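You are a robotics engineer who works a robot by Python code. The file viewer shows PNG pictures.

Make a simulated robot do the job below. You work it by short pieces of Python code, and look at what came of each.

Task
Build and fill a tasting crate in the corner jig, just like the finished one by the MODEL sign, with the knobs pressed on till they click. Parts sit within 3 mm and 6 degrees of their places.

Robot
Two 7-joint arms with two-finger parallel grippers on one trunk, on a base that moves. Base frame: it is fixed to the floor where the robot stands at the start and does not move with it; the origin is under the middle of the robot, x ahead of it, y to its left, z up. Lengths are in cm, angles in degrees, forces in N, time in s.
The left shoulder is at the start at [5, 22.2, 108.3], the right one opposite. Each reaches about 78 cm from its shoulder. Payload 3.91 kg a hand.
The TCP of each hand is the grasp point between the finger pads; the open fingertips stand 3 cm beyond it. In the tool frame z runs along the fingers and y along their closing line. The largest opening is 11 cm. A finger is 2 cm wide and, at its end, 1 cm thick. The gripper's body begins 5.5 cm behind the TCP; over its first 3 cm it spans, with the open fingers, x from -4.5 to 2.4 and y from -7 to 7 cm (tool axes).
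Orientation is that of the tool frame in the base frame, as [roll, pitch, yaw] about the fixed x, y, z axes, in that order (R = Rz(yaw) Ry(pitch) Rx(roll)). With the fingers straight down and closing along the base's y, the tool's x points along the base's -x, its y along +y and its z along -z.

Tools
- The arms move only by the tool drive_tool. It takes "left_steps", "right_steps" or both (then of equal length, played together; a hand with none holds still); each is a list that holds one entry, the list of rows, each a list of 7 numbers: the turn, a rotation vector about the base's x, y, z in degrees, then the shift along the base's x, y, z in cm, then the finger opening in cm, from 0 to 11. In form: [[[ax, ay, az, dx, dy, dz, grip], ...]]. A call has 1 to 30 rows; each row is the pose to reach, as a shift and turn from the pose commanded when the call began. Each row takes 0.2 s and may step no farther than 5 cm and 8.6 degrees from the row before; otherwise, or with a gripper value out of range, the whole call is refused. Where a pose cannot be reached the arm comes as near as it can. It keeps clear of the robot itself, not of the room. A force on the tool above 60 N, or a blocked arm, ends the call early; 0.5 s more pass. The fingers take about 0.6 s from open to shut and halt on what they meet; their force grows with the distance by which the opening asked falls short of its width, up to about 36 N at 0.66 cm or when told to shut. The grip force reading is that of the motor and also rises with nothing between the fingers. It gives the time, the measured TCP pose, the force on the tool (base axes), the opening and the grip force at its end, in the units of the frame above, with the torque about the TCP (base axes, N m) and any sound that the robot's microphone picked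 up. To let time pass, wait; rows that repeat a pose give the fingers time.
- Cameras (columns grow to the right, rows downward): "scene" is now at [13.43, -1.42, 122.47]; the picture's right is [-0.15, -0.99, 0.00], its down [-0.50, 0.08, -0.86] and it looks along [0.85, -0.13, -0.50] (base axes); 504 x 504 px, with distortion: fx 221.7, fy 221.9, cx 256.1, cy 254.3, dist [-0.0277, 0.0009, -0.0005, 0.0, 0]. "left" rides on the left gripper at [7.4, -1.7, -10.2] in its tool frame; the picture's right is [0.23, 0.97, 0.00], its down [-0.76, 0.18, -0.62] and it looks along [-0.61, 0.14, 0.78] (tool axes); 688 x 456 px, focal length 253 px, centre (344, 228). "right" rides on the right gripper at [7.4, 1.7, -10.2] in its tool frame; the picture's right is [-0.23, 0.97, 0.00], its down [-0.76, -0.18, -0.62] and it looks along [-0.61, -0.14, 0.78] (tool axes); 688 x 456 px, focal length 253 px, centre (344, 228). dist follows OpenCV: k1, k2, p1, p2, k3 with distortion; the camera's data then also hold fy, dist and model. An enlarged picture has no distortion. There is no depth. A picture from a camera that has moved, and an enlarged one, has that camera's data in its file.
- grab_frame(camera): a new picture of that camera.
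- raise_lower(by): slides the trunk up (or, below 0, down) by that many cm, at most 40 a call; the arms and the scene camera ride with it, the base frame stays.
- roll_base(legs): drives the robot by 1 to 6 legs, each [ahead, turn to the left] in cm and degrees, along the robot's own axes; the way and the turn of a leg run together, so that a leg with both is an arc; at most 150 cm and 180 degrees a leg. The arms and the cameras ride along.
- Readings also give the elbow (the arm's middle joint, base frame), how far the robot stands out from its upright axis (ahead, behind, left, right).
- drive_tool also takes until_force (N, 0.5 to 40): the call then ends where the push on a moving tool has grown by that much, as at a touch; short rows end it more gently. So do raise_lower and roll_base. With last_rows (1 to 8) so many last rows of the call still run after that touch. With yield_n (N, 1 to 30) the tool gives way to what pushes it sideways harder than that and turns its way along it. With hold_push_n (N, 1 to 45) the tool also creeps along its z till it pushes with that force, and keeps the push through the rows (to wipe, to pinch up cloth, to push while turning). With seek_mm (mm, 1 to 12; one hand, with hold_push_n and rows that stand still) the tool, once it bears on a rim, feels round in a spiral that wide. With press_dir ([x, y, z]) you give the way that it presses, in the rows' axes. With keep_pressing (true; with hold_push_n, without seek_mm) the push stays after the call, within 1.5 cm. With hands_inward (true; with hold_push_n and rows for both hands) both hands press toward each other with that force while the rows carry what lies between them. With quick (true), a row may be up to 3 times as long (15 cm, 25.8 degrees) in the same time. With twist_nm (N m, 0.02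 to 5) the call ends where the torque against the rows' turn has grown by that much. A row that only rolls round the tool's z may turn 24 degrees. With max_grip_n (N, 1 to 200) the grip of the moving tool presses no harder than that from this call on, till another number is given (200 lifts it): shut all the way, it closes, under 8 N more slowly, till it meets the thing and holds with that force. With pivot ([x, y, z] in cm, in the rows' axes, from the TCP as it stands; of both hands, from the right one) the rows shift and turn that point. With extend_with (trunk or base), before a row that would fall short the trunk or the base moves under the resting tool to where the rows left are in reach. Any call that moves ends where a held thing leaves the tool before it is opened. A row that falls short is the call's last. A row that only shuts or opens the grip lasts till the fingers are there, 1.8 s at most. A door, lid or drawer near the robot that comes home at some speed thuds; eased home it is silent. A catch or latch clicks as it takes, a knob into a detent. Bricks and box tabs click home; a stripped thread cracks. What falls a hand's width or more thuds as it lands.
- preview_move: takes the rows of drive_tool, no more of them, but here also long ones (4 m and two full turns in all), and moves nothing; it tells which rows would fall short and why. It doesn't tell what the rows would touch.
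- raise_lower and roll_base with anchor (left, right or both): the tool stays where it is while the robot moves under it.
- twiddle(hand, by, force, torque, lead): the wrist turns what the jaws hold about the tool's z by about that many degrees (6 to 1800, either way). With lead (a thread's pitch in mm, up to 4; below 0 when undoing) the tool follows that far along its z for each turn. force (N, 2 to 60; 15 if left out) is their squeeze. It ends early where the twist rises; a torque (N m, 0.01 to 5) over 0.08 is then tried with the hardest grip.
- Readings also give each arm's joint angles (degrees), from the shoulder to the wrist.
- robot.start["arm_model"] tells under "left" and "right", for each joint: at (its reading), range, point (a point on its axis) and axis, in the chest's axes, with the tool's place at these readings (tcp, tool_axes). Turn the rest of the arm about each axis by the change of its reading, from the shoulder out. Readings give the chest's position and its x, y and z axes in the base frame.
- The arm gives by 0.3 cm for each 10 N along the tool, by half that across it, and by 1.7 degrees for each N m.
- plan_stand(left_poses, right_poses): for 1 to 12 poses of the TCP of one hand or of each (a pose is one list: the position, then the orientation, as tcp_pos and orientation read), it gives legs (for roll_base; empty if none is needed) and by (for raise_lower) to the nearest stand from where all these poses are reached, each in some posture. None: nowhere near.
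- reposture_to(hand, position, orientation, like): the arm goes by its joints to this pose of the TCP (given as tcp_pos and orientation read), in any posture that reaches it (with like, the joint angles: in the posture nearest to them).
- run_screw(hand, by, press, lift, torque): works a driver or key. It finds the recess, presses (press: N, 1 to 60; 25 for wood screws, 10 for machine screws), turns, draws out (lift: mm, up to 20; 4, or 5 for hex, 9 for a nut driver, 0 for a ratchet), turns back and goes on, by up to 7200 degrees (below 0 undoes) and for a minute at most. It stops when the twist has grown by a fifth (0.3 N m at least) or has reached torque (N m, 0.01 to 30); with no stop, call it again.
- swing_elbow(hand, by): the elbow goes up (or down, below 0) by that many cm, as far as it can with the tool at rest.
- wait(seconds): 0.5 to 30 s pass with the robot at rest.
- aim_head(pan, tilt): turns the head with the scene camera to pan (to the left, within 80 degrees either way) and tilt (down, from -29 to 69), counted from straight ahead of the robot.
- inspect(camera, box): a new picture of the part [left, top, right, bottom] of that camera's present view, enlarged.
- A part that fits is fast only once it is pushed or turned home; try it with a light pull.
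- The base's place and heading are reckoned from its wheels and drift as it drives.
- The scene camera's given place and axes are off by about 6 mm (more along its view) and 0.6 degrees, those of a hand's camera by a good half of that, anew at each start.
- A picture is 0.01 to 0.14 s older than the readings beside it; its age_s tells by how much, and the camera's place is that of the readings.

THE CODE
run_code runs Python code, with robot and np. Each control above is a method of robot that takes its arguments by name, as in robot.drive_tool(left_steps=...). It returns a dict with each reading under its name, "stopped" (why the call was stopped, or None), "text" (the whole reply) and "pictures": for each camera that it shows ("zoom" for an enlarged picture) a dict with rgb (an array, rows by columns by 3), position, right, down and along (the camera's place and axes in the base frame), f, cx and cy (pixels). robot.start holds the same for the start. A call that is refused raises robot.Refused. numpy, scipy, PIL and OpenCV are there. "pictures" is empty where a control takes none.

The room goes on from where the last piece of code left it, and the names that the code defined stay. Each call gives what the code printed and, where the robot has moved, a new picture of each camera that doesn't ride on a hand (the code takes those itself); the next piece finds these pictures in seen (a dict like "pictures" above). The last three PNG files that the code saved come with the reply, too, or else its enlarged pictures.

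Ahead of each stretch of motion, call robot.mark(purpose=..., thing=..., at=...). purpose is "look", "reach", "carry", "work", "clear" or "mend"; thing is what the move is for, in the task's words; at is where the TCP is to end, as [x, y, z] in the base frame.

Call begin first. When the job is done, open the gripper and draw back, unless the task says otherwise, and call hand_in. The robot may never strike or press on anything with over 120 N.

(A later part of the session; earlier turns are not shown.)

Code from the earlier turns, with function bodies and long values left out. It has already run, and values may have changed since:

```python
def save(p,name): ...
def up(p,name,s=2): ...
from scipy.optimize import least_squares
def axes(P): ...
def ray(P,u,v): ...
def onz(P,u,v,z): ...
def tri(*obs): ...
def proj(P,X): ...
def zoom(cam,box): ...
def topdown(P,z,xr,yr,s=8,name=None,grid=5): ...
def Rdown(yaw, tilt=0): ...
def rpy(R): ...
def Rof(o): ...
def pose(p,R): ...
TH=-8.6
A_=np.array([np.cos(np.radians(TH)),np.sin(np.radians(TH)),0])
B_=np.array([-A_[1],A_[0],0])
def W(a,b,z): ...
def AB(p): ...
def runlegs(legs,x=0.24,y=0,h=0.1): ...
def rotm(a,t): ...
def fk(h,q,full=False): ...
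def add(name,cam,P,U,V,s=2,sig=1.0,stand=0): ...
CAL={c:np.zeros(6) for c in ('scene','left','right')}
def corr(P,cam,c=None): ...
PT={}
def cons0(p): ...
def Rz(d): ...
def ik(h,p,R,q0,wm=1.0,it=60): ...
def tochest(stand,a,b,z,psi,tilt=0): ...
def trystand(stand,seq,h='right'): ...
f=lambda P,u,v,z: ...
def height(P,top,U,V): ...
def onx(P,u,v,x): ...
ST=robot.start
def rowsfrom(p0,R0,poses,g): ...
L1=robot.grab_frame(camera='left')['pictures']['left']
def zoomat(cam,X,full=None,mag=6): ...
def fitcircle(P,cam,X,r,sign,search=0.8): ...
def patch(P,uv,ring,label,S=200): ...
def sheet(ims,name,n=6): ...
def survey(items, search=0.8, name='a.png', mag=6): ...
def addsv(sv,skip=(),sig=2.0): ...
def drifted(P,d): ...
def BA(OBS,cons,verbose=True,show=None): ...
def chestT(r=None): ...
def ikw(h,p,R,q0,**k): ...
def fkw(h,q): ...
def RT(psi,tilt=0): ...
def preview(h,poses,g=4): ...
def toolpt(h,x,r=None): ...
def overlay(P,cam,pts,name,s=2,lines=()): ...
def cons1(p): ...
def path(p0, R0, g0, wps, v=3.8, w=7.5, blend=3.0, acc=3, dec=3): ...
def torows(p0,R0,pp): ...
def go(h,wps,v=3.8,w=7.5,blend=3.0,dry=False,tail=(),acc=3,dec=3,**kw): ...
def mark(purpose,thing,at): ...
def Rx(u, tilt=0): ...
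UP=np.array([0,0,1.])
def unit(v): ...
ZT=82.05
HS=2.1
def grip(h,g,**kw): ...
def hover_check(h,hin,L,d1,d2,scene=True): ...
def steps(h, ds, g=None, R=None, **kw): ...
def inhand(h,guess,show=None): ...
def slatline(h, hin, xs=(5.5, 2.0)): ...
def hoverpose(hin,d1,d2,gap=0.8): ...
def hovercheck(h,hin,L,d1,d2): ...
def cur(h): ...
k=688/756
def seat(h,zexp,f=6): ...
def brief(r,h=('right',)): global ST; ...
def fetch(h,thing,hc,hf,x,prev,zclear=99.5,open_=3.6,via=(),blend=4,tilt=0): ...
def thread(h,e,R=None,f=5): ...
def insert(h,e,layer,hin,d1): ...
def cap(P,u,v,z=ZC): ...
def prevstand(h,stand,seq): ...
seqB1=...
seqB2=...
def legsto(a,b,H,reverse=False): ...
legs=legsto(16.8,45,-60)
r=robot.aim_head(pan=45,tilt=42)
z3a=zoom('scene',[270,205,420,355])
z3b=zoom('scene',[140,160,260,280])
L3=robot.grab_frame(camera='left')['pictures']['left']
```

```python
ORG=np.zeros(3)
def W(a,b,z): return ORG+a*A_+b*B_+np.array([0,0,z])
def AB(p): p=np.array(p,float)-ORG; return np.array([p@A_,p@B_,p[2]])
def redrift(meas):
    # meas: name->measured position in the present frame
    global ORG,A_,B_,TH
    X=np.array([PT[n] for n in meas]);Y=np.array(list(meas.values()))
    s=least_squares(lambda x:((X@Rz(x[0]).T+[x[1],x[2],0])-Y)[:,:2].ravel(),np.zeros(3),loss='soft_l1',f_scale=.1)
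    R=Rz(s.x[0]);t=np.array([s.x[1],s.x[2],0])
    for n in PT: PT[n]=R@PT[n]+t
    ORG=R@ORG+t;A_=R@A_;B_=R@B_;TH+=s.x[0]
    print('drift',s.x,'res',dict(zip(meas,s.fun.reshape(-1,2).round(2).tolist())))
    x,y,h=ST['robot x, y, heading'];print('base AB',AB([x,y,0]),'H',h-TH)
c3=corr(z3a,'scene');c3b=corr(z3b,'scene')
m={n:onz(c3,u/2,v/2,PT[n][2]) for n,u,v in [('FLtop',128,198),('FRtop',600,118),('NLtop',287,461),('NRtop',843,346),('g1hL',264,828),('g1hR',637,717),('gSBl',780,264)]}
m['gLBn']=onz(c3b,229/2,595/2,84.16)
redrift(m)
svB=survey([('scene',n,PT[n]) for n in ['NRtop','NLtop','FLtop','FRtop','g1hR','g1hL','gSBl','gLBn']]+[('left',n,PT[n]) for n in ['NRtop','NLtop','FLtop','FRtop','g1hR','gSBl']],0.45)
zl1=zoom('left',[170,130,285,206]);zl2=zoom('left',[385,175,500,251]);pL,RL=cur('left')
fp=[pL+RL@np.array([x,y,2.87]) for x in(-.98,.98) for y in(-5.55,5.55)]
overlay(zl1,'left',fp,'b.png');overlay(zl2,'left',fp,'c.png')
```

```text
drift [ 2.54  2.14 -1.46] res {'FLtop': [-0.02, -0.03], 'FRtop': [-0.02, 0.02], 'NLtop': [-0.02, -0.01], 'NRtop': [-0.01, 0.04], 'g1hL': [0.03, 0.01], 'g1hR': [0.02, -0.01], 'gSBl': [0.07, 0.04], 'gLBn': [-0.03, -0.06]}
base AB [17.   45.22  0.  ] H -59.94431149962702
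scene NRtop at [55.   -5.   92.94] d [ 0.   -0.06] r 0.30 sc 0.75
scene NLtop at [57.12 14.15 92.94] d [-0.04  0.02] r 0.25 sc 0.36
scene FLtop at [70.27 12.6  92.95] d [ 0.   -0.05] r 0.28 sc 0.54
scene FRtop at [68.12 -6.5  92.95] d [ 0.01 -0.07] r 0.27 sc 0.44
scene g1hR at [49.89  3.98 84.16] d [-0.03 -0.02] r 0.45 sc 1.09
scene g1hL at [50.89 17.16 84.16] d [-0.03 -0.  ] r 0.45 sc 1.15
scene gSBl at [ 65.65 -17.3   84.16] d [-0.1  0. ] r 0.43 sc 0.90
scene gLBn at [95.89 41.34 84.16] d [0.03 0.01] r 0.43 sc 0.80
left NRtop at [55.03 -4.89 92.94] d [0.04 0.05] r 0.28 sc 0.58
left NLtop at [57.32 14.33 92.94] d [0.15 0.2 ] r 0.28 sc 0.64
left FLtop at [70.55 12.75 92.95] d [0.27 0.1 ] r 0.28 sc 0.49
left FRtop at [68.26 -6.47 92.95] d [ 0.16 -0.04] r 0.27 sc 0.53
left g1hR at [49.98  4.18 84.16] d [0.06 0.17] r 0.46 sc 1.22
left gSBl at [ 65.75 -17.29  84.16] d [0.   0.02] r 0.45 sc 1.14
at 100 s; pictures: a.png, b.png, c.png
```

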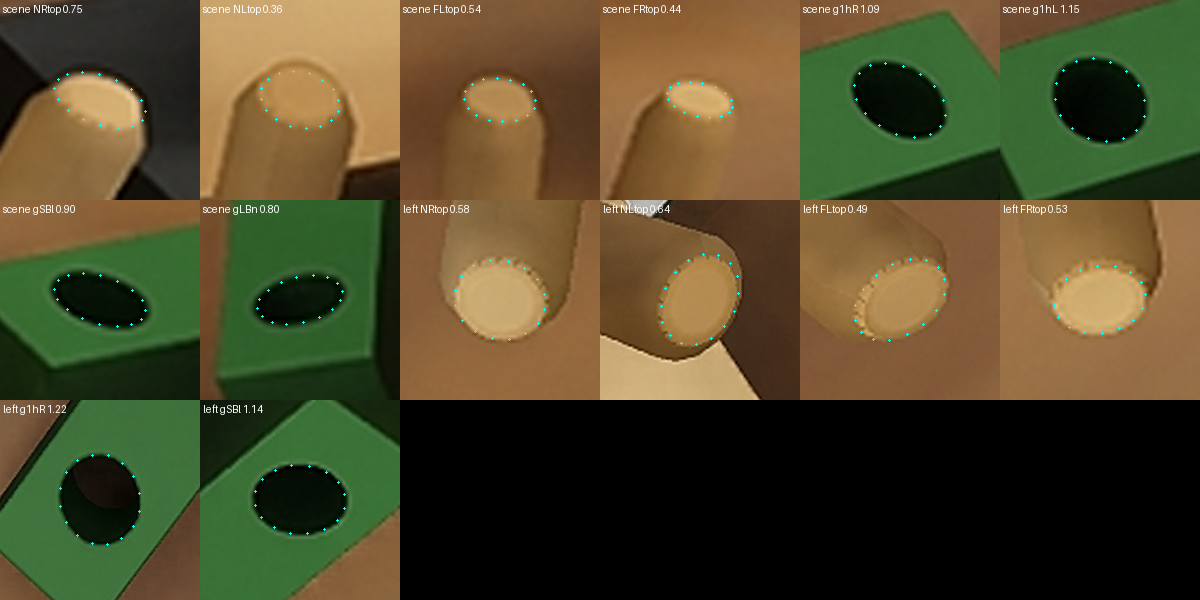

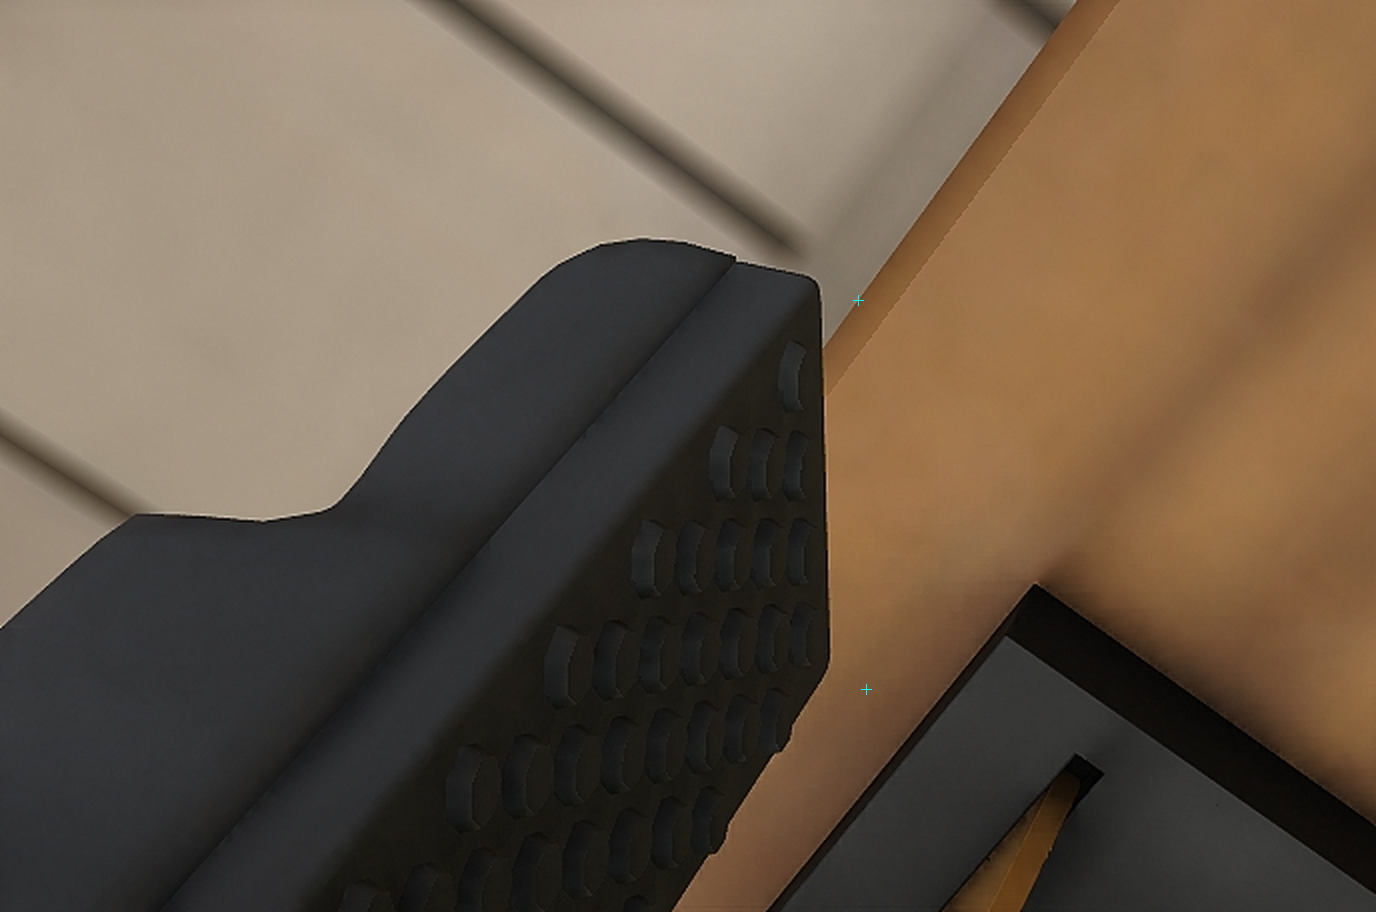

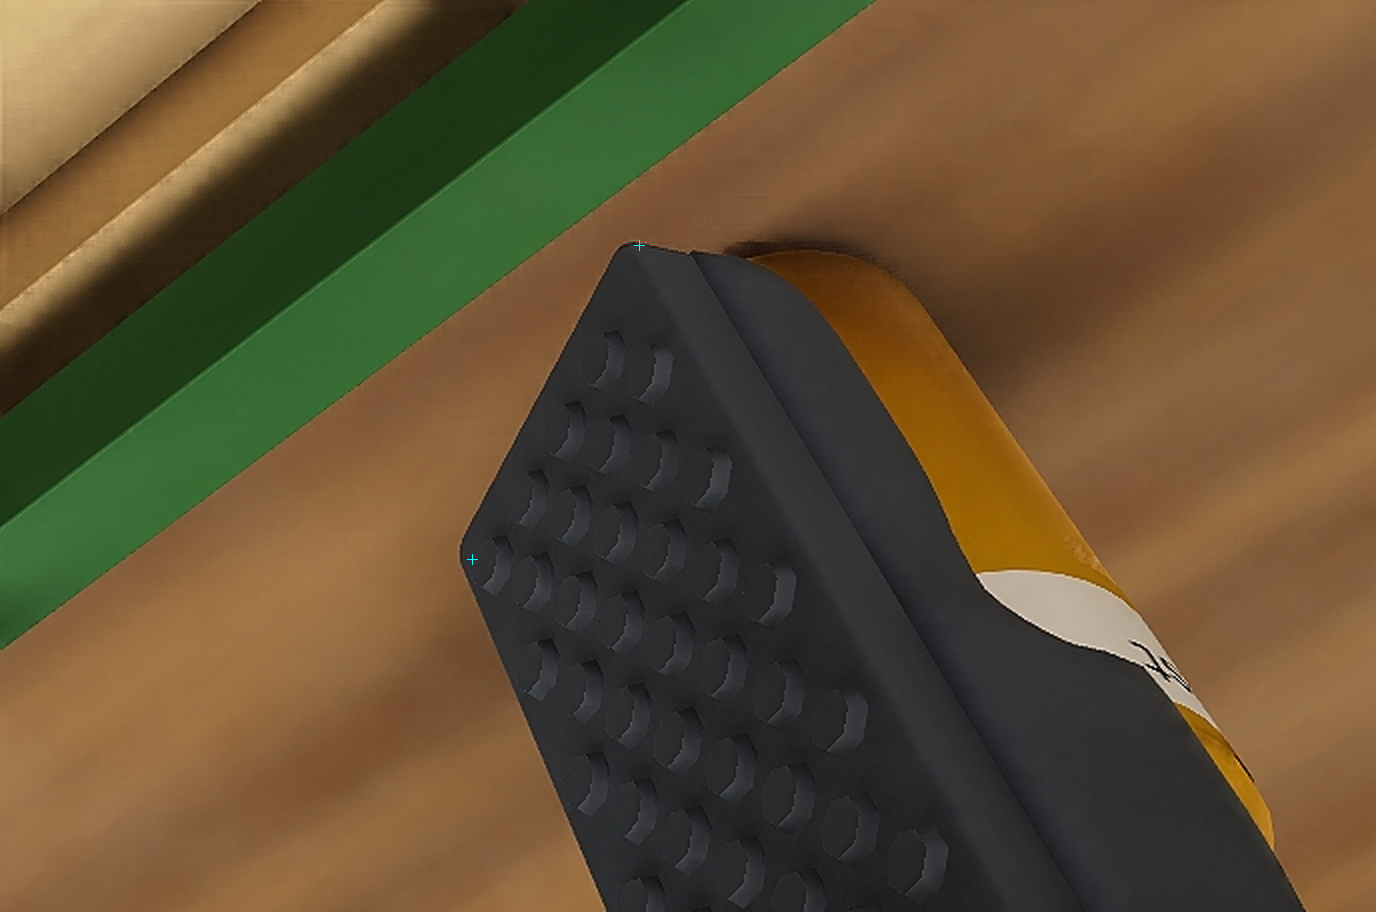

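```python
LOBS=[(v[0],v[1],PT[n].copy(),1.0) for (cam,n),v in svB.items() if cam=='left']
for P_,u,v,x in ((zl1,818,277,[.98,-5.55,2.87]),(zl1,829,662,[-.98,-5.55,2.87]),(zl2,627,238,[.98,5.55,2.87]),(zl2,459,552,[-.98,5.55,2.87])):
    LOBS.append((P_,np.array([u/2,v/2]),pL+RL@np.array(x),1.0))
def calcam(cam,obs):
    c0=CAL[cam].copy()
    def res(c):
        r=[]
        for P_,uv,X,w in obs:
            o,d=ray(corr(P_,cam,c),*uv);r+=list(w*np.cross(X-o,d)/0.05)
        return np.r_[r,(c-c0)/np.array([.2,.2,.2,.15,.15,.2])]
    s=least_squares(res,c0);print(c0,'->',s.x,'res cm',np.linalg.norm(s.fun[:-6].reshape(-1,3),axis=1)*.05);CAL[cam]=s.x
calcam('left',LOBS)
u=unit((PT['gLBn']-PT['gLBf'])*[1,1,0]);g=PT['gLBn']-6.3*u;g[2]=ZT+3.5;Rg=Rx(u);print(AB(g))
c3b=corr(z3b,'scene');print('sign top corners',AB(tri((c3b,425/2,318/2),(c3b,425/2,318/2+1e-3))[0]) if 0 else [AB(onz(c3b,u_/2,v_/2,z)) for u_,v_,z in ((425,318,89),(806,271,89),(505,528,ZT))])
p,R=cur('left');print(AB(p),ST['left_joint angles'])
go('left',[(W(80,38,107),RT(-25),6),(g*[1,1,0]+UP*105,Rg,3.6),(g,None,None)],blend=4,dry=True)
q,e,pts=ikw('left',g,Rg,ST['left_joint angles']);print(q,e,AB(pts[3]),np.linalg.norm(pts[5]-pts[1]))
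```

```text
[ 0.12  0.31  0.6  -0.02 -0.01  0.43] -> [0.21 0.01 0.14 0.16 0.04 0.63] res cm [0.06 0.08 0.02 0.05 0.01 0.05 0.04 0.04 0.06 0.07]
[94.99 52.43 85.55]
sign top corners [array([98.9, 43.9, 89. ]), array([98.64, 28.3 , 89.  ]), array([93.58, 42.35, 82.05])]
[ 49.36  11.49 111.99] [109.7, 27.6, -83.8, 86.3, -73.0, 106.0, -117.9]
24 rows: every row is in reach
[  68.79   78.29  -83.23   38.59  -81.58   77.97 -161.09] 2.7134098440485185e-14 [ 67.67  59.8  110.26] 56.597528537618366
at 100 s; pictures: scene
```

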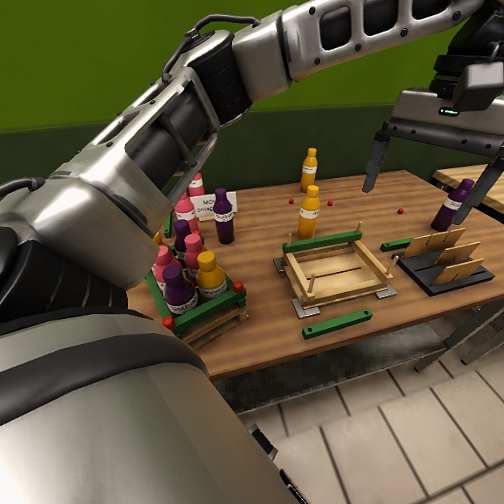

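```python
mark('reach','second long green slat',g)
go('left',[(W(80,38,107),RT(-25),6),(g*[1,1,0]+UP*106,Rg,3.6),(g*[1,1,0]+UP*96,None,None)],blend=4)
L4=robot.grab_frame(camera='left')['pictures']['left'];up(L4,'b.png')
sv=survey([('left','gLBn',PT['gLBn']),('left','gLBf',PT['gLBf'])],0.5,mag=4)
```

```text
t 104.7 stopped=None base=[23.81, 41.71, -66.0] chestz=112.8
 left F [0.9, 0.0, -0.2] T [-0.01, -0.02, 0.03] w 3.63 gf 0.1 q [102.0, 81.0, -100.0, 43.0, -90.0, 93.0, -159.0] elbow [ 67.  61. 114.]
   err [-0.02 -0.    0.09] [0.21 0.08 0.12] AB [94.98 52.42 96.09]
left gLBn at [96.13 41.38 84.16] d [0.26 0.04] r 0.46 sc 1.26
left gLBf at [115.27  39.17  84.16] d [ 0.32 -0.07] r 0.45 sc 1.02
at 105 s; pictures: scene, b.png, a.png
```

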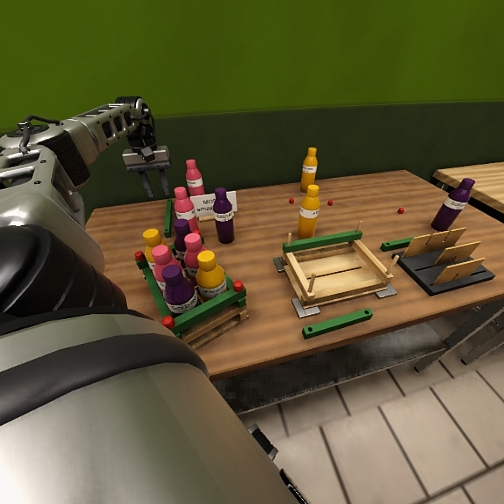

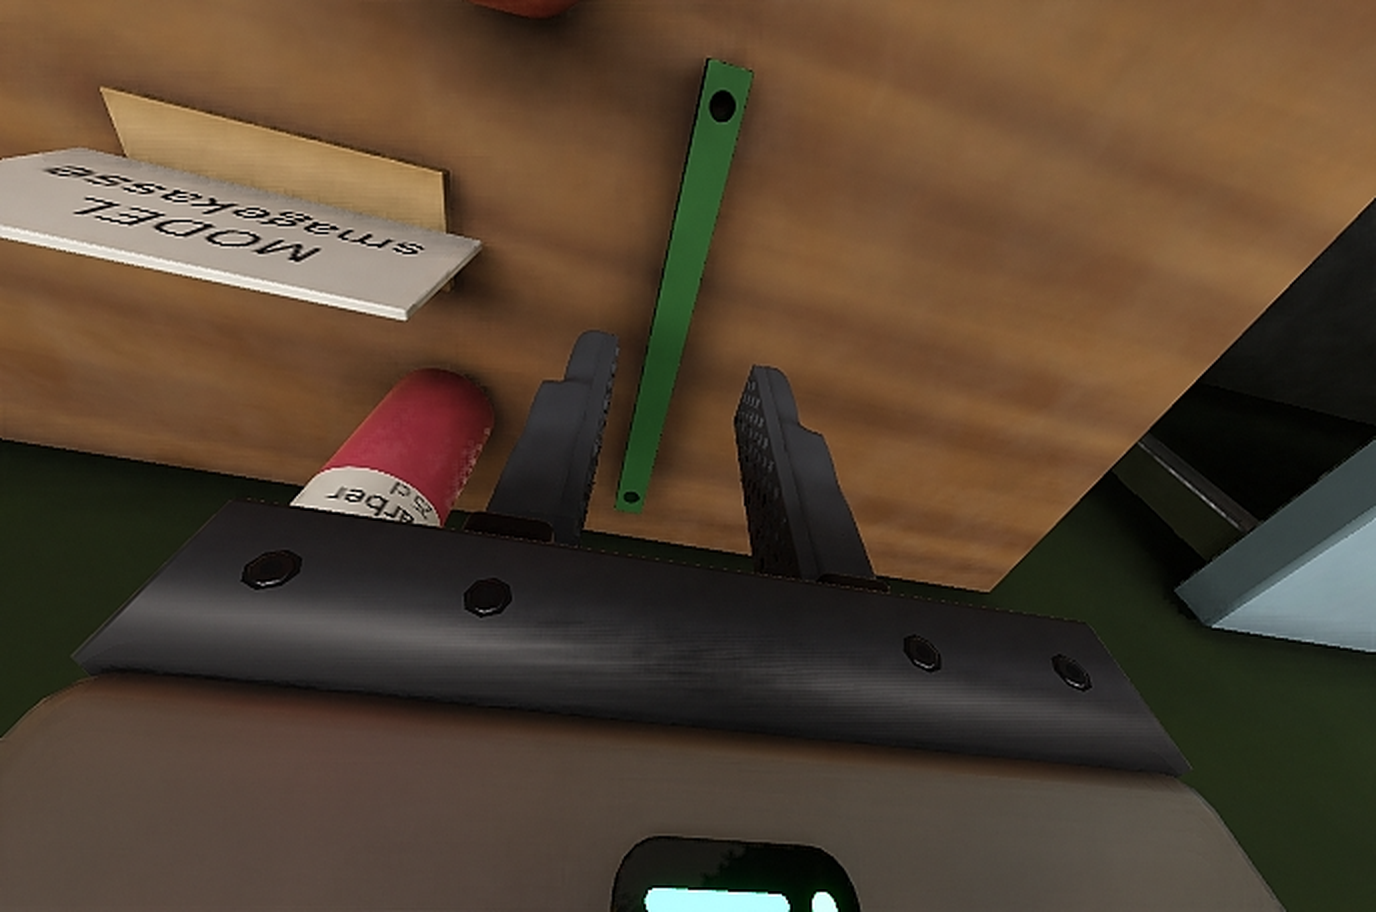

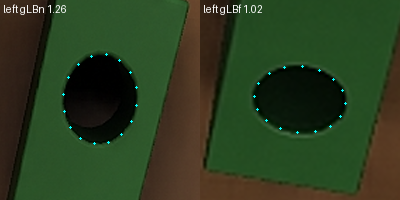

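```python
LOBS+=[(sv[('left','gLBn')][0],sv[('left','gLBn')][1],PT['gLBn'].copy(),0.6)]
calcam('left',LOBS)
hc,hf=[onz(corr(sv[('left',n)][0],'left'),*sv[('left',n)][1],84.16) for n in ('gLBn','gLBf')];print(np.linalg.norm(hc-hf))
u=unit((hc-hf)*[1,1,0]);g=hc-6.3*u;g[2]=ZT+3.5;Rg=Rx(u)
go('left',[(g,Rg,None)])
hin=inhand('left',[6.3,0,cur('left')[0][2]-ZT-HS]);assert abs(hin[1])<.5
grip('left',0)
gp=cur('left')[0].copy();hin=inhand('left',[6.3,0,gp[2]-(ZT+HS)]);slatline('left',hin)
d1,d2=PT['NRtop'],PT['NLtop'];hov,Rp=hoverpose(hin,d1,d2)
mark('carry','second long green slat',[hov[0],hov[1],gp[2]+1.1+2*HS])
wps=[(gp*[1,1,0]+UP*106,None,None),(W(74,30,106),RT(50),None),(hov*[1,1,0]+UP*104,Rp,None),(hov,None,None)]
go('left',wps,blend=4,v=4.3,w=8)
P,H1,hin=hovercheck('left',hin,19.2,d1,d2)
```

```text
[0.21 0.01 0.14 0.16 0.04 0.63] -> [ 0.22 -0.06  0.05  0.2   0.05  0.6 ] res cm [0.05 0.08 0.01 0.05 0.03 0.06 0.03 0.03 0.04 0.06 0.15]
19.29032898870687
t 106.8 stopped=None base=[23.81, 41.71, -66.0] chestz=112.8
 left F [0.2, -0.2, 0.6] T [-0.04, 0.01, -0.04] w 3.63 gf 0.0 q [81.0, 78.0, -103.0, 37.0, -73.0, 75.0, -163.0] elbow [ 68.  59. 111.]
   err [ 0.15 -0.1  -0.1 ] [-0.34 -0.13 -0.19] AB [95.39 52.38 85.45]
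hole in tool [6.42 0.16 1.3 ] sc 1.23 r 0.46
t 107.4 stopped=None base=[23.81, 41.71, -66.0] chestz=112.8
 left F [0.0, -0.2, 0.3] T [-0.04, -0.02, 0.02] w 1.5 gf 35.6 q [81.0, 78.0, -103.0, 37.0, -73.0, 75.0, -163.0] elbow [ 68.  59. 111.]
hole in tool [ 6.37 -0.02  1.29] sc 1.23 r 0.46
edges [[5.37, 4.37, 3.37, 2.37], [-0.8, -0.79, -0.79, -0.78], [0.78, 0.75, 0.79, 0.77]] slope deg [-0.34 -0.06]
t 112.4 stopped=None base=[23.81, 41.71, -66.0] chestz=113.0
 left F [-0.5, 0.1, 0.2] T [-0.01, 0.03, -0.01] w 1.5 gf 35.8 q [101.0, 29.0, -100.0, 86.0, -80.0, 86.0, 25.0] elbow [ 63.  35. 118.]
   err [0.06 0.1  0.08] [-0.36  0.24 -0.07] AB [53.    8.6  97.22]
hole in tool [ 6.38 -0.02  1.29] sc 0.99 r 0.48
model hole-dowel [0.04 0.09 3.03] [0.06 0.09 2.9 ]
at 112 s; pictures: scene, b.png
```

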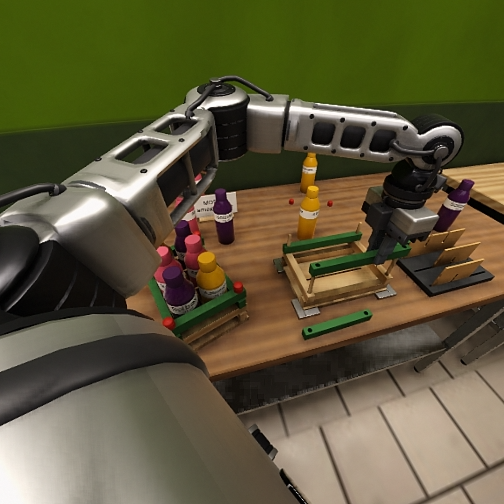

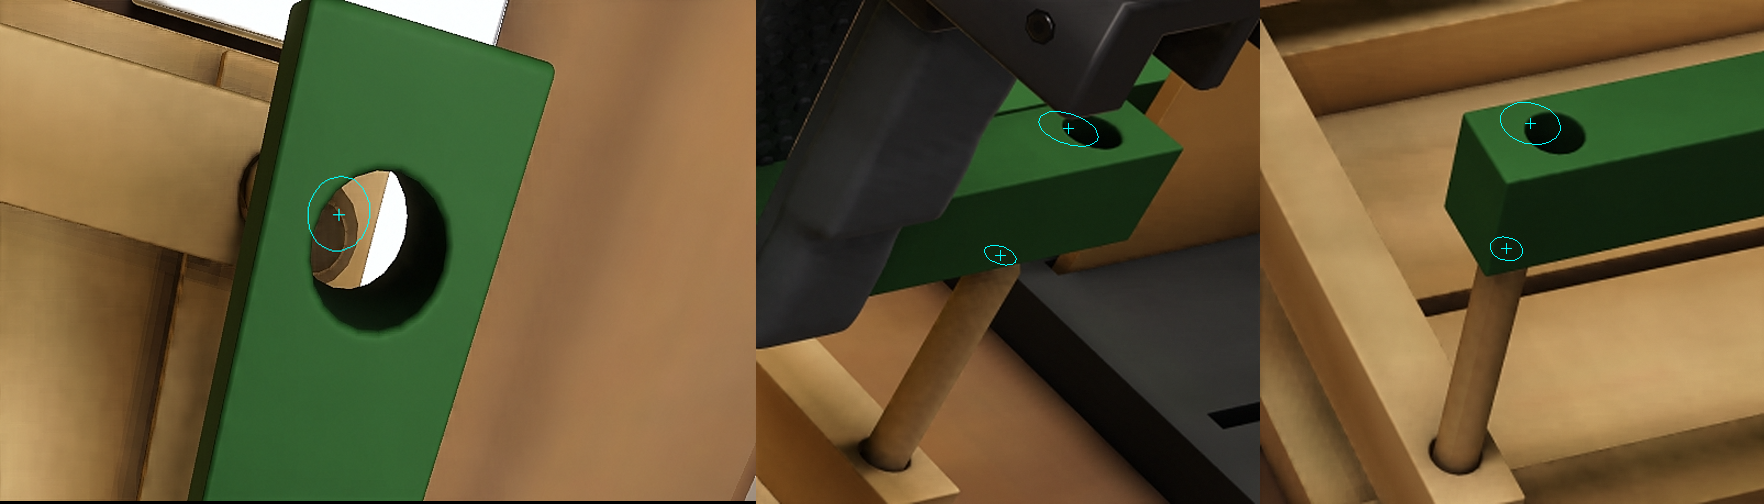

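```python
dt=onz(corr(P,'left'),316*k,238*k,d1[2]);e=(dt-H1)*[1,1,0];print('hand',e, AB(e+ORG))
p,R=cur('left');H2=p+R@(hin-[19.2,0,0])
sv=survey([('scene','hole1',H1),('scene','hole2',H2),('scene','FLtop',PT['FLtop']),('left','FRtop',PT['FRtop']),('left','FLtop',PT['FLtop']),('left','g1hR',PT['g1hR'])],0.6)
for n,d in (('hole1',d1),('hole2',d2)): print(n,'dowel-hole',AB(d-sv[('scene',n)][2]+ORG))
```

```text
hand [ 0.17  0.19 -0.  ] [0.14 0.2  0.  ]
scene hole1 at [54.79 -5.15 95.97] d [-0.24 -0.3 ] r 0.43 sc 0.90
scene hole2 at [56.91 13.99 95.84] d [-0.32 -0.24] r 0.45 sc 1.08
scene FLtop at [70.28 12.6  92.95] d [ 0.   -0.05] r 0.28 sc 0.53
left FRtop out of view
left FLtop at [70.24 12.62 92.95] d [-0.03 -0.04] r 0.28 sc 0.24
left g1hR at [50.22  4.26 84.16] d [0.3  0.25] r 0.46 sc 1.26
hole1 dowel-hole [ 0.18  0.23 -3.03]
hole2 dowel-hole [ 0.24  0.18 -2.9 ]
at 112 s; pictures: a.png
```

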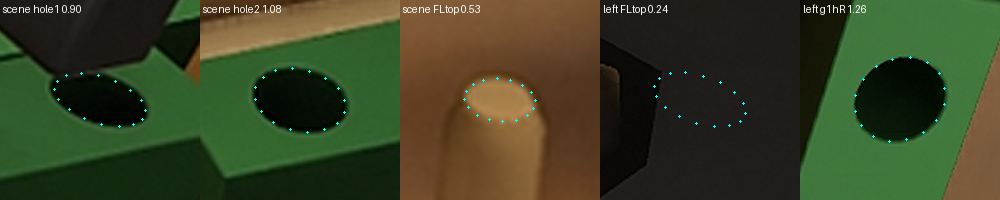

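```python
HS=2.1
e=0.18*A_+0.2*B_
dz=insert('left',e,3,hin,d1)
zz=zoom('scene',[270,205,420,355]);up(zz,'c.png',2)
```

```text
t 114.1 stopped=None base=[23.81, 41.71, -66.0] chestz=113.0
 left F [-0.1, -0.5, 0.0] T [0.03, 0.01, -0.04] w 1.5 gf 36.2 q [98.0, 30.0, -101.0, 87.0, -82.0, 83.0, 25.0] elbow [ 64.  35. 117.]
   err [-0.11 -0.02 -0.18] AB [53.07  8.77 94.64]
hole in tool [6.36 0.   1.29] sc 1.09 r 0.47
t 116.5 stopped=stopped in row 5 (left hand): the force on the tool changed by as much as was asked; the commanded pose now lies on the row's line, as far along as the tool got base=[23.81, 41.71, -66.0] chestz=113.0
 left F [0.6, -0.3, 0.7] T [0.0, 0.0, 0.03] w 1.5 gf 36.2 q [95.0, 29.0, -103.0, 86.0, -85.0, 80.0, 26.0] elbow [ 64.  35. 115.]
   err [-0.1  -0.13  0.68] AB [52.99  8.63 91.12]
seat dz 0.38
at 117 s; pictures: scene, b.png, c.png
```

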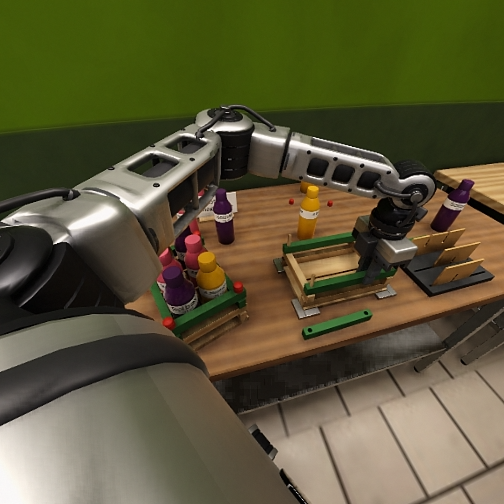

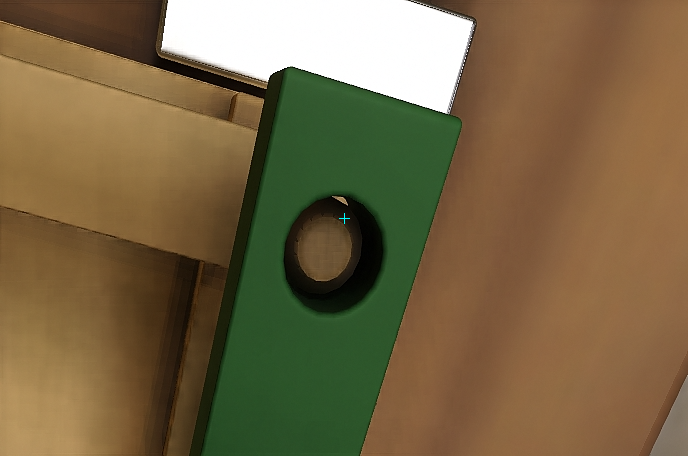

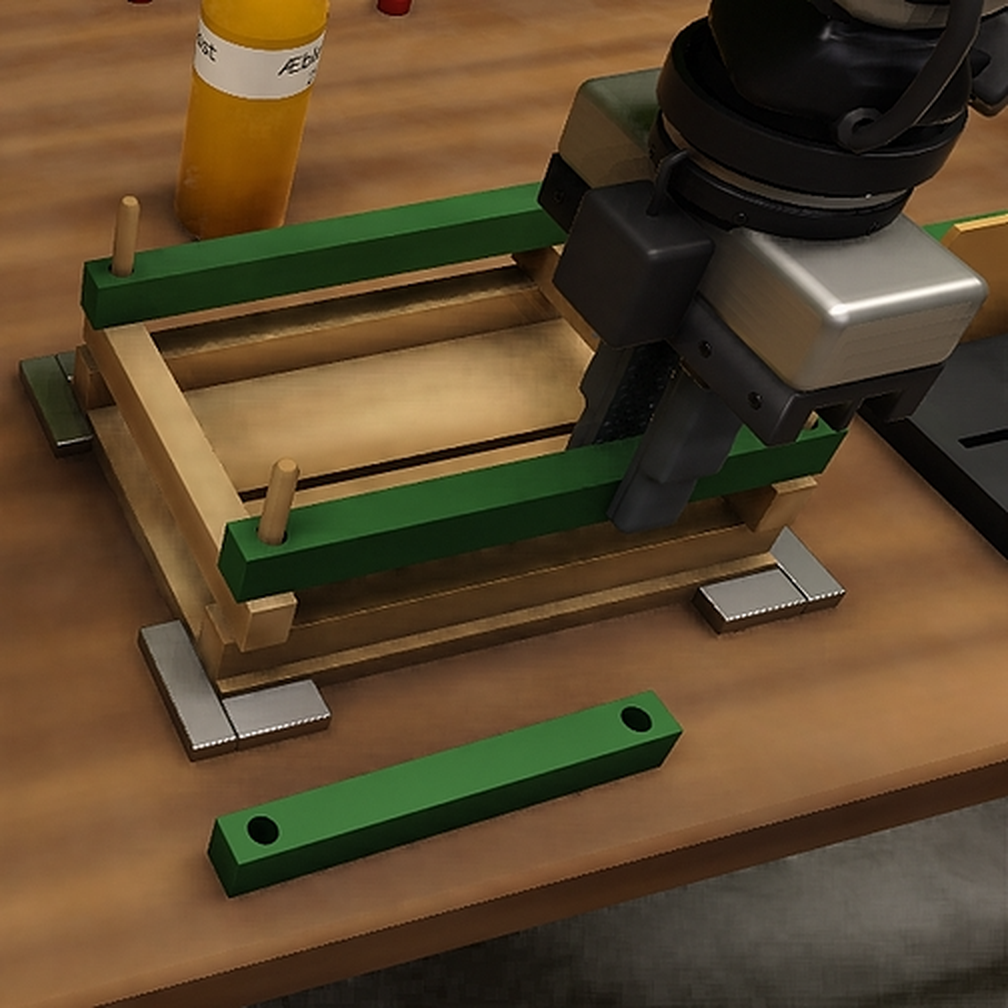

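```python
OFFL=np.array([0.22,0.22,0])
hin=fetch('left','short green slat',PT['g1hR']+OFFL,PT['g1hL']+OFFL,6.2,'second long green slat',zclear=97.5,blend=2.5)
assert abs(hin[1])<0.5
grip('left',0)
gp=cur('left')[0].copy();hin=inhand('left',[6.2,0,gp[2]-(ZT+HS)])
d1,d2=PT['NLtop'],PT['FLtop'];hov,Rp=hoverpose(hin,d1+OFFL,d2+OFFL,gap=0.9)
mark('carry','short green slat',[hov[0],hov[1],gp[2]+1.1+3*2.2])
go('left',[(gp*[1,1,0]+UP*100,None,None),(hov*[1,1,0]+UP*100,Rp,None),(hov,None,None)],blend=2.5)
P,H1,hin=hovercheck('left',hin,13.2,d1,d2)
```

```text
grasp [46.95 16.92 85.55]
t 117.1 stopped=None base=[23.81, 41.71, -66.0] chestz=113.0
 left F [0.6, 0.4, 0.2] T [0.0, -0.03, 0.01] w 3.56 gf 0.0 q [95.0, 29.0, -103.0, 86.0, -85.0, 80.0, 26.0] elbow [ 64.  35. 115.]
t 119.5 stopped=None base=[23.81, 41.71, -66.0] chestz=113.0
 left F [0.6, 0.7, 0.1] T [-0.01, -0.01, 0.02] w 3.56 gf 0.2 q [91.0, 35.0, -108.0, 110.0, -96.0, 74.0, 48.0] elbow [ 65.  37. 113.]
   err [-0.09  0.19 -0.  ] [-0.2  -0.37 -0.08] AB [46.84 17.1  85.55]
hole in tool [6.32 0.05 1.4 ] sc 1.07 r 0.47
t 120.0 stopped=None base=[23.81, 41.71, -66.0] chestz=113.0
 left F [-0.6, 0.4, 0.2] T [0.02, 0.0, -0.01] w 1.47 gf 35.5 q [91.0, 35.0, -108.0, 110.0, -96.0, 74.0, 48.0] elbow [ 65.  37. 113.]
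hole in tool [6.31 0.01 1.39] sc 1.08 r 0.47
t 124.3 stopped=None base=[23.81, 41.71, -66.0] chestz=113.2
 left F [-0.7, 0.4, -0.7] T [0.01, 0.03, -0.03] w 1.47 gf 35.7 q [100.0, 57.0, -96.0, 109.0, -84.0, 90.0, -68.0] elbow [ 69.  49. 116.]
   err [ 0.11 -0.2  -0.05] [ 0.22 -0.03  0.22] AB [59.72 21.33 97.28]
hole in tool [ 6.32 -0.01  1.39] sc 1.06 r 0.48
model hole-dowel [ 0.33 -0.01  2.95] [0.34 0.04 2.94]
at 124 s; pictures: scene, c.png, b.png
```

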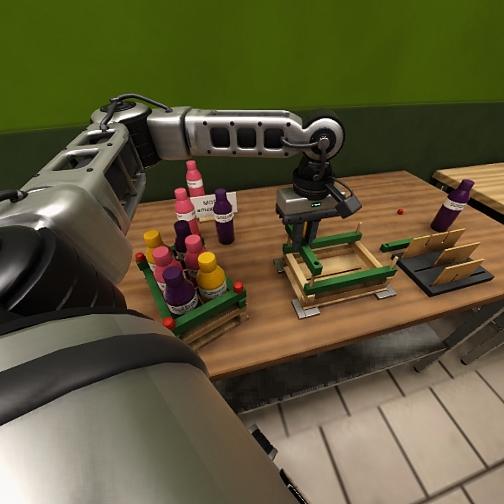

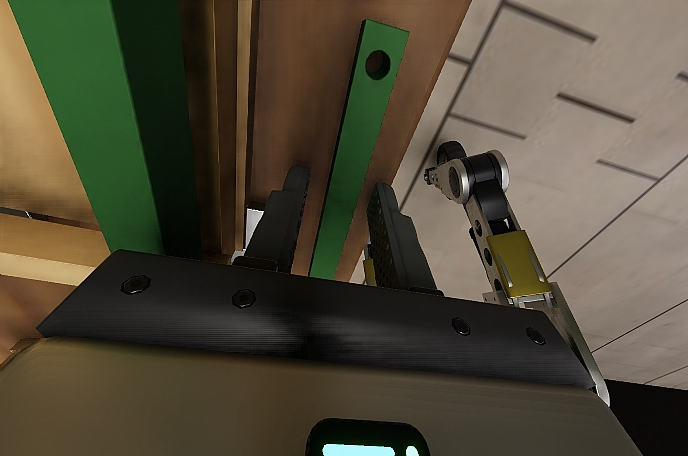

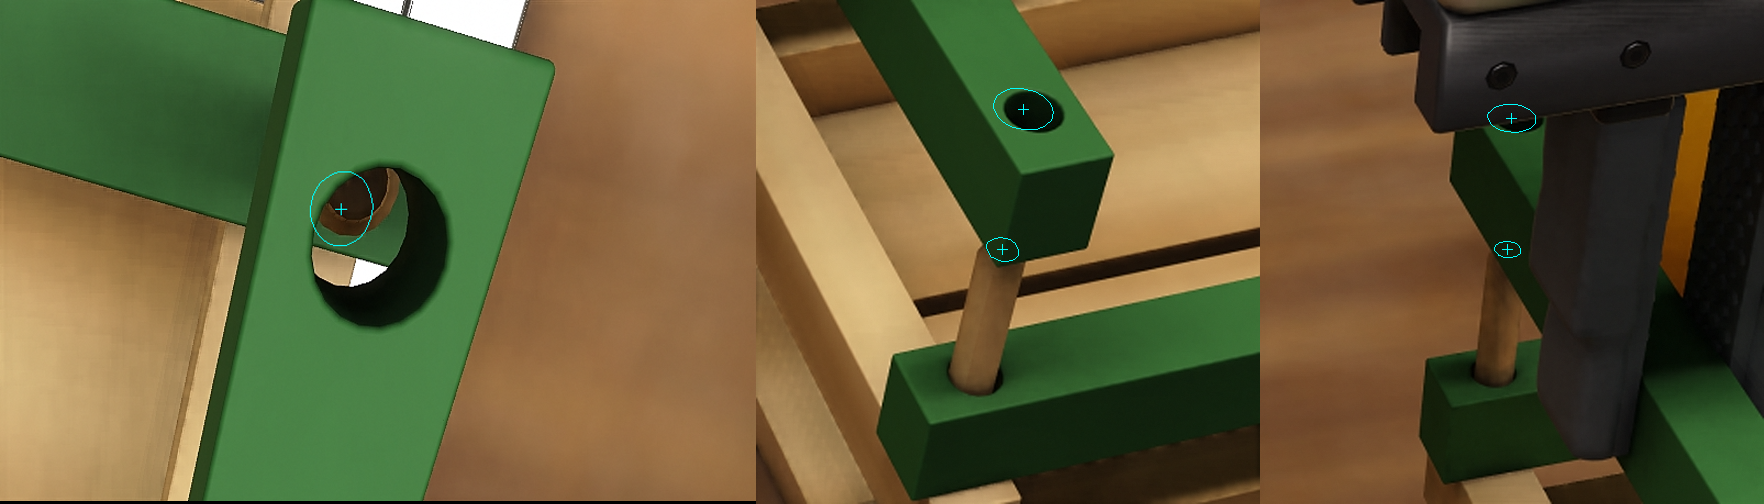

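```python
dt=onz(corr(P,'left'),356*k,186*k,d1[2]);e=(dt-H1)*[1,1,0];print('hand',e)
ZB=83.25
dz=insert('left',e,4.1,hin,d1)
zz=zoom('scene',[270,205,420,355]);up(zz,'c.png',2)
```

```text
hand [-0.17  0.09 -0.  ]
t 125.9 stopped=None base=[23.81, 41.71, -66.0] chestz=113.2
 left F [-0.8, -0.3, 0.0] T [-0.01, 0.02, -0.02] w 1.47 gf 36.3 q [97.0, 57.0, -97.0, 110.0, -87.0, 88.0, -68.0] elbow [ 69.  49. 115.]
   err [ 0.02 -0.06 -0.03] AB [59.57 21.34 94.84]
hole in tool [6.32 0.01 1.39] sc 1.18 r 0.47
t 127.6 stopped=stopped in row 3 (left hand): the force on the tool changed by as much as was asked; the commanded pose now lies on the row's line, as far along as the tool got base=[23.81, 41.71, -66.0] chestz=113.2
 left F [0.4, -0.3, 0.6] T [-0.01, 0.03, -0.03] w 1.47 gf 36.3 q [95.0, 57.0, -98.0, 110.0, -88.0, 86.0, -68.0] elbow [ 69.  48. 114.]
   err [0.08 0.   0.33] AB [59.65 21.35 93.28]
seat dz 0.03
at 128 s; pictures: scene, b.png, c.png
```

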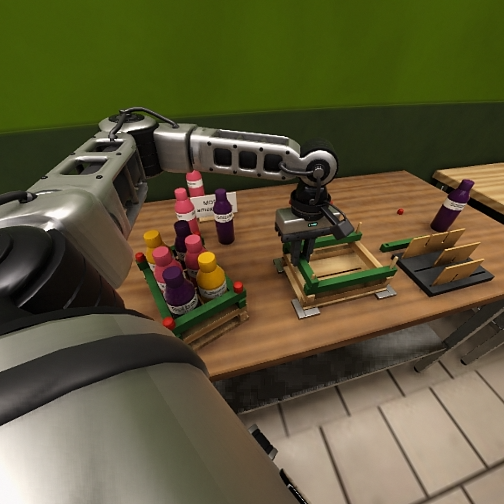

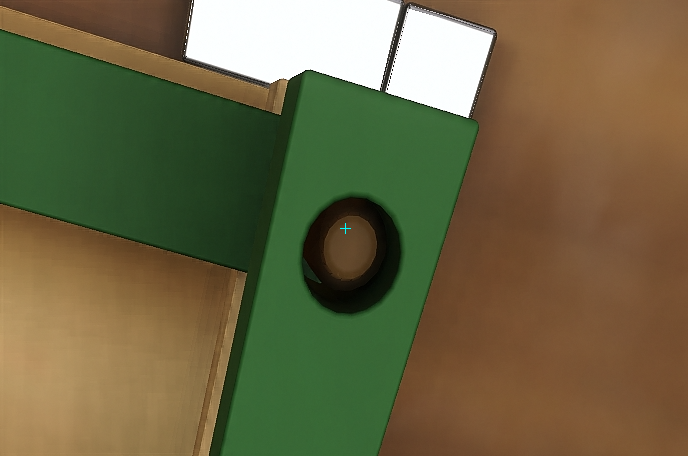

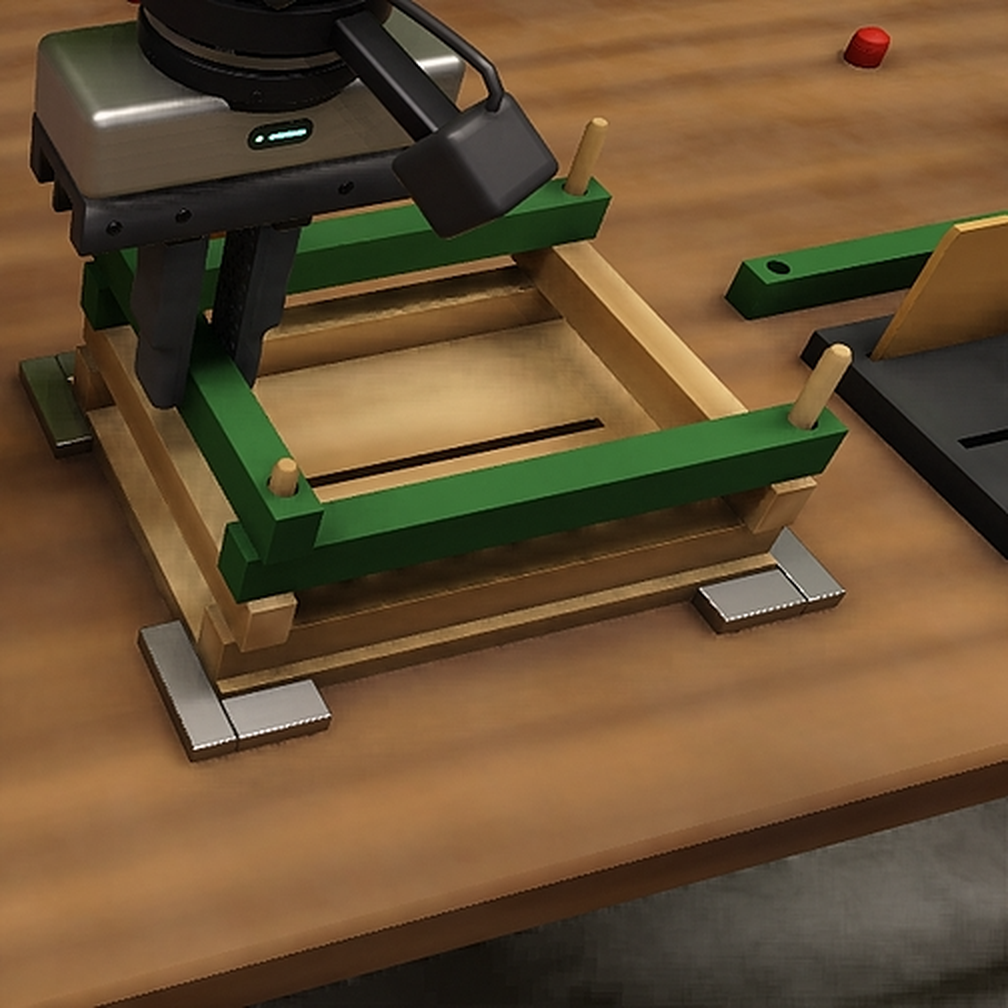

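```python
S4=seen['scene'];c4=corr(S4,'scene')
print('model knobs',[AB(onz(c4,u,v,93.2)).round(1) for u,v in ((240,286.5),(168,322),(139,256))],AB(onz(c3b,239,303,93.6)))
zk=zoom('scene',[125,215,265,355]);up(zk,'b.png')
zK2=zoom('scene',[160,150,244,234]);up(zK2,'c.png')
for psi in (0,-20,45,90):
    preview('left',[(W(59.7,21.3,104),RT(0)),(W(60,45,106),RT(psi/2)),(W(60.1,61,104),RT(psi)),(W(60.1,61,85.3),RT(psi))])
preview('left',[(W(59.7,21.3,104),RT(0)),(W(90,38,108),RT(0,30)),(W(101,41.7,103),RT(0,40)),(W(105.7,41.7,98),RT(0,40))])
```

```text
model knobs [array([53.8, 35.8, 93.2]), array([49.7, 48.6, 93.2]), array([67.7, 55.2, 93.2])] [72.23 42.56 93.6 ]
left hand would fall short: row 4 (row 4: joint 2, 6 at its end (1 is at the shoulder); short by 14.7 cm and 0.0 degrees; another posture of the arm reaches the last pose; with extend_with the robot looks for a place from which the rows are in reach)
left hand would fall short: row 4 (row 4: joint 2, 6 at its end (1 is at the shoulder); short by 14.7 cm and 0.0 degrees; another posture of the arm reaches the last pose; with extend_with the robot looks for a place from which the rows are in reach)
left hand would fall short: row 4 (row 4: joint 2, 6 at its end (1 is at the shoulder); short by 14.7 cm and 0.0 degrees; another posture of the arm reaches the last pose; with extend_with the robot looks for a place from which the rows are in reach)
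left hand would fall short: row 4 (row 4: joint 2, 6 at its end (1 is at the shoulder); short by 14.9 cm and 0.0 degrees; another posture of the arm reaches the last pose; with extend_with the robot looks for a place from which the rows are in reach)
every row is in reach
at 128 s; pictures: scene, b.png, c.png
```

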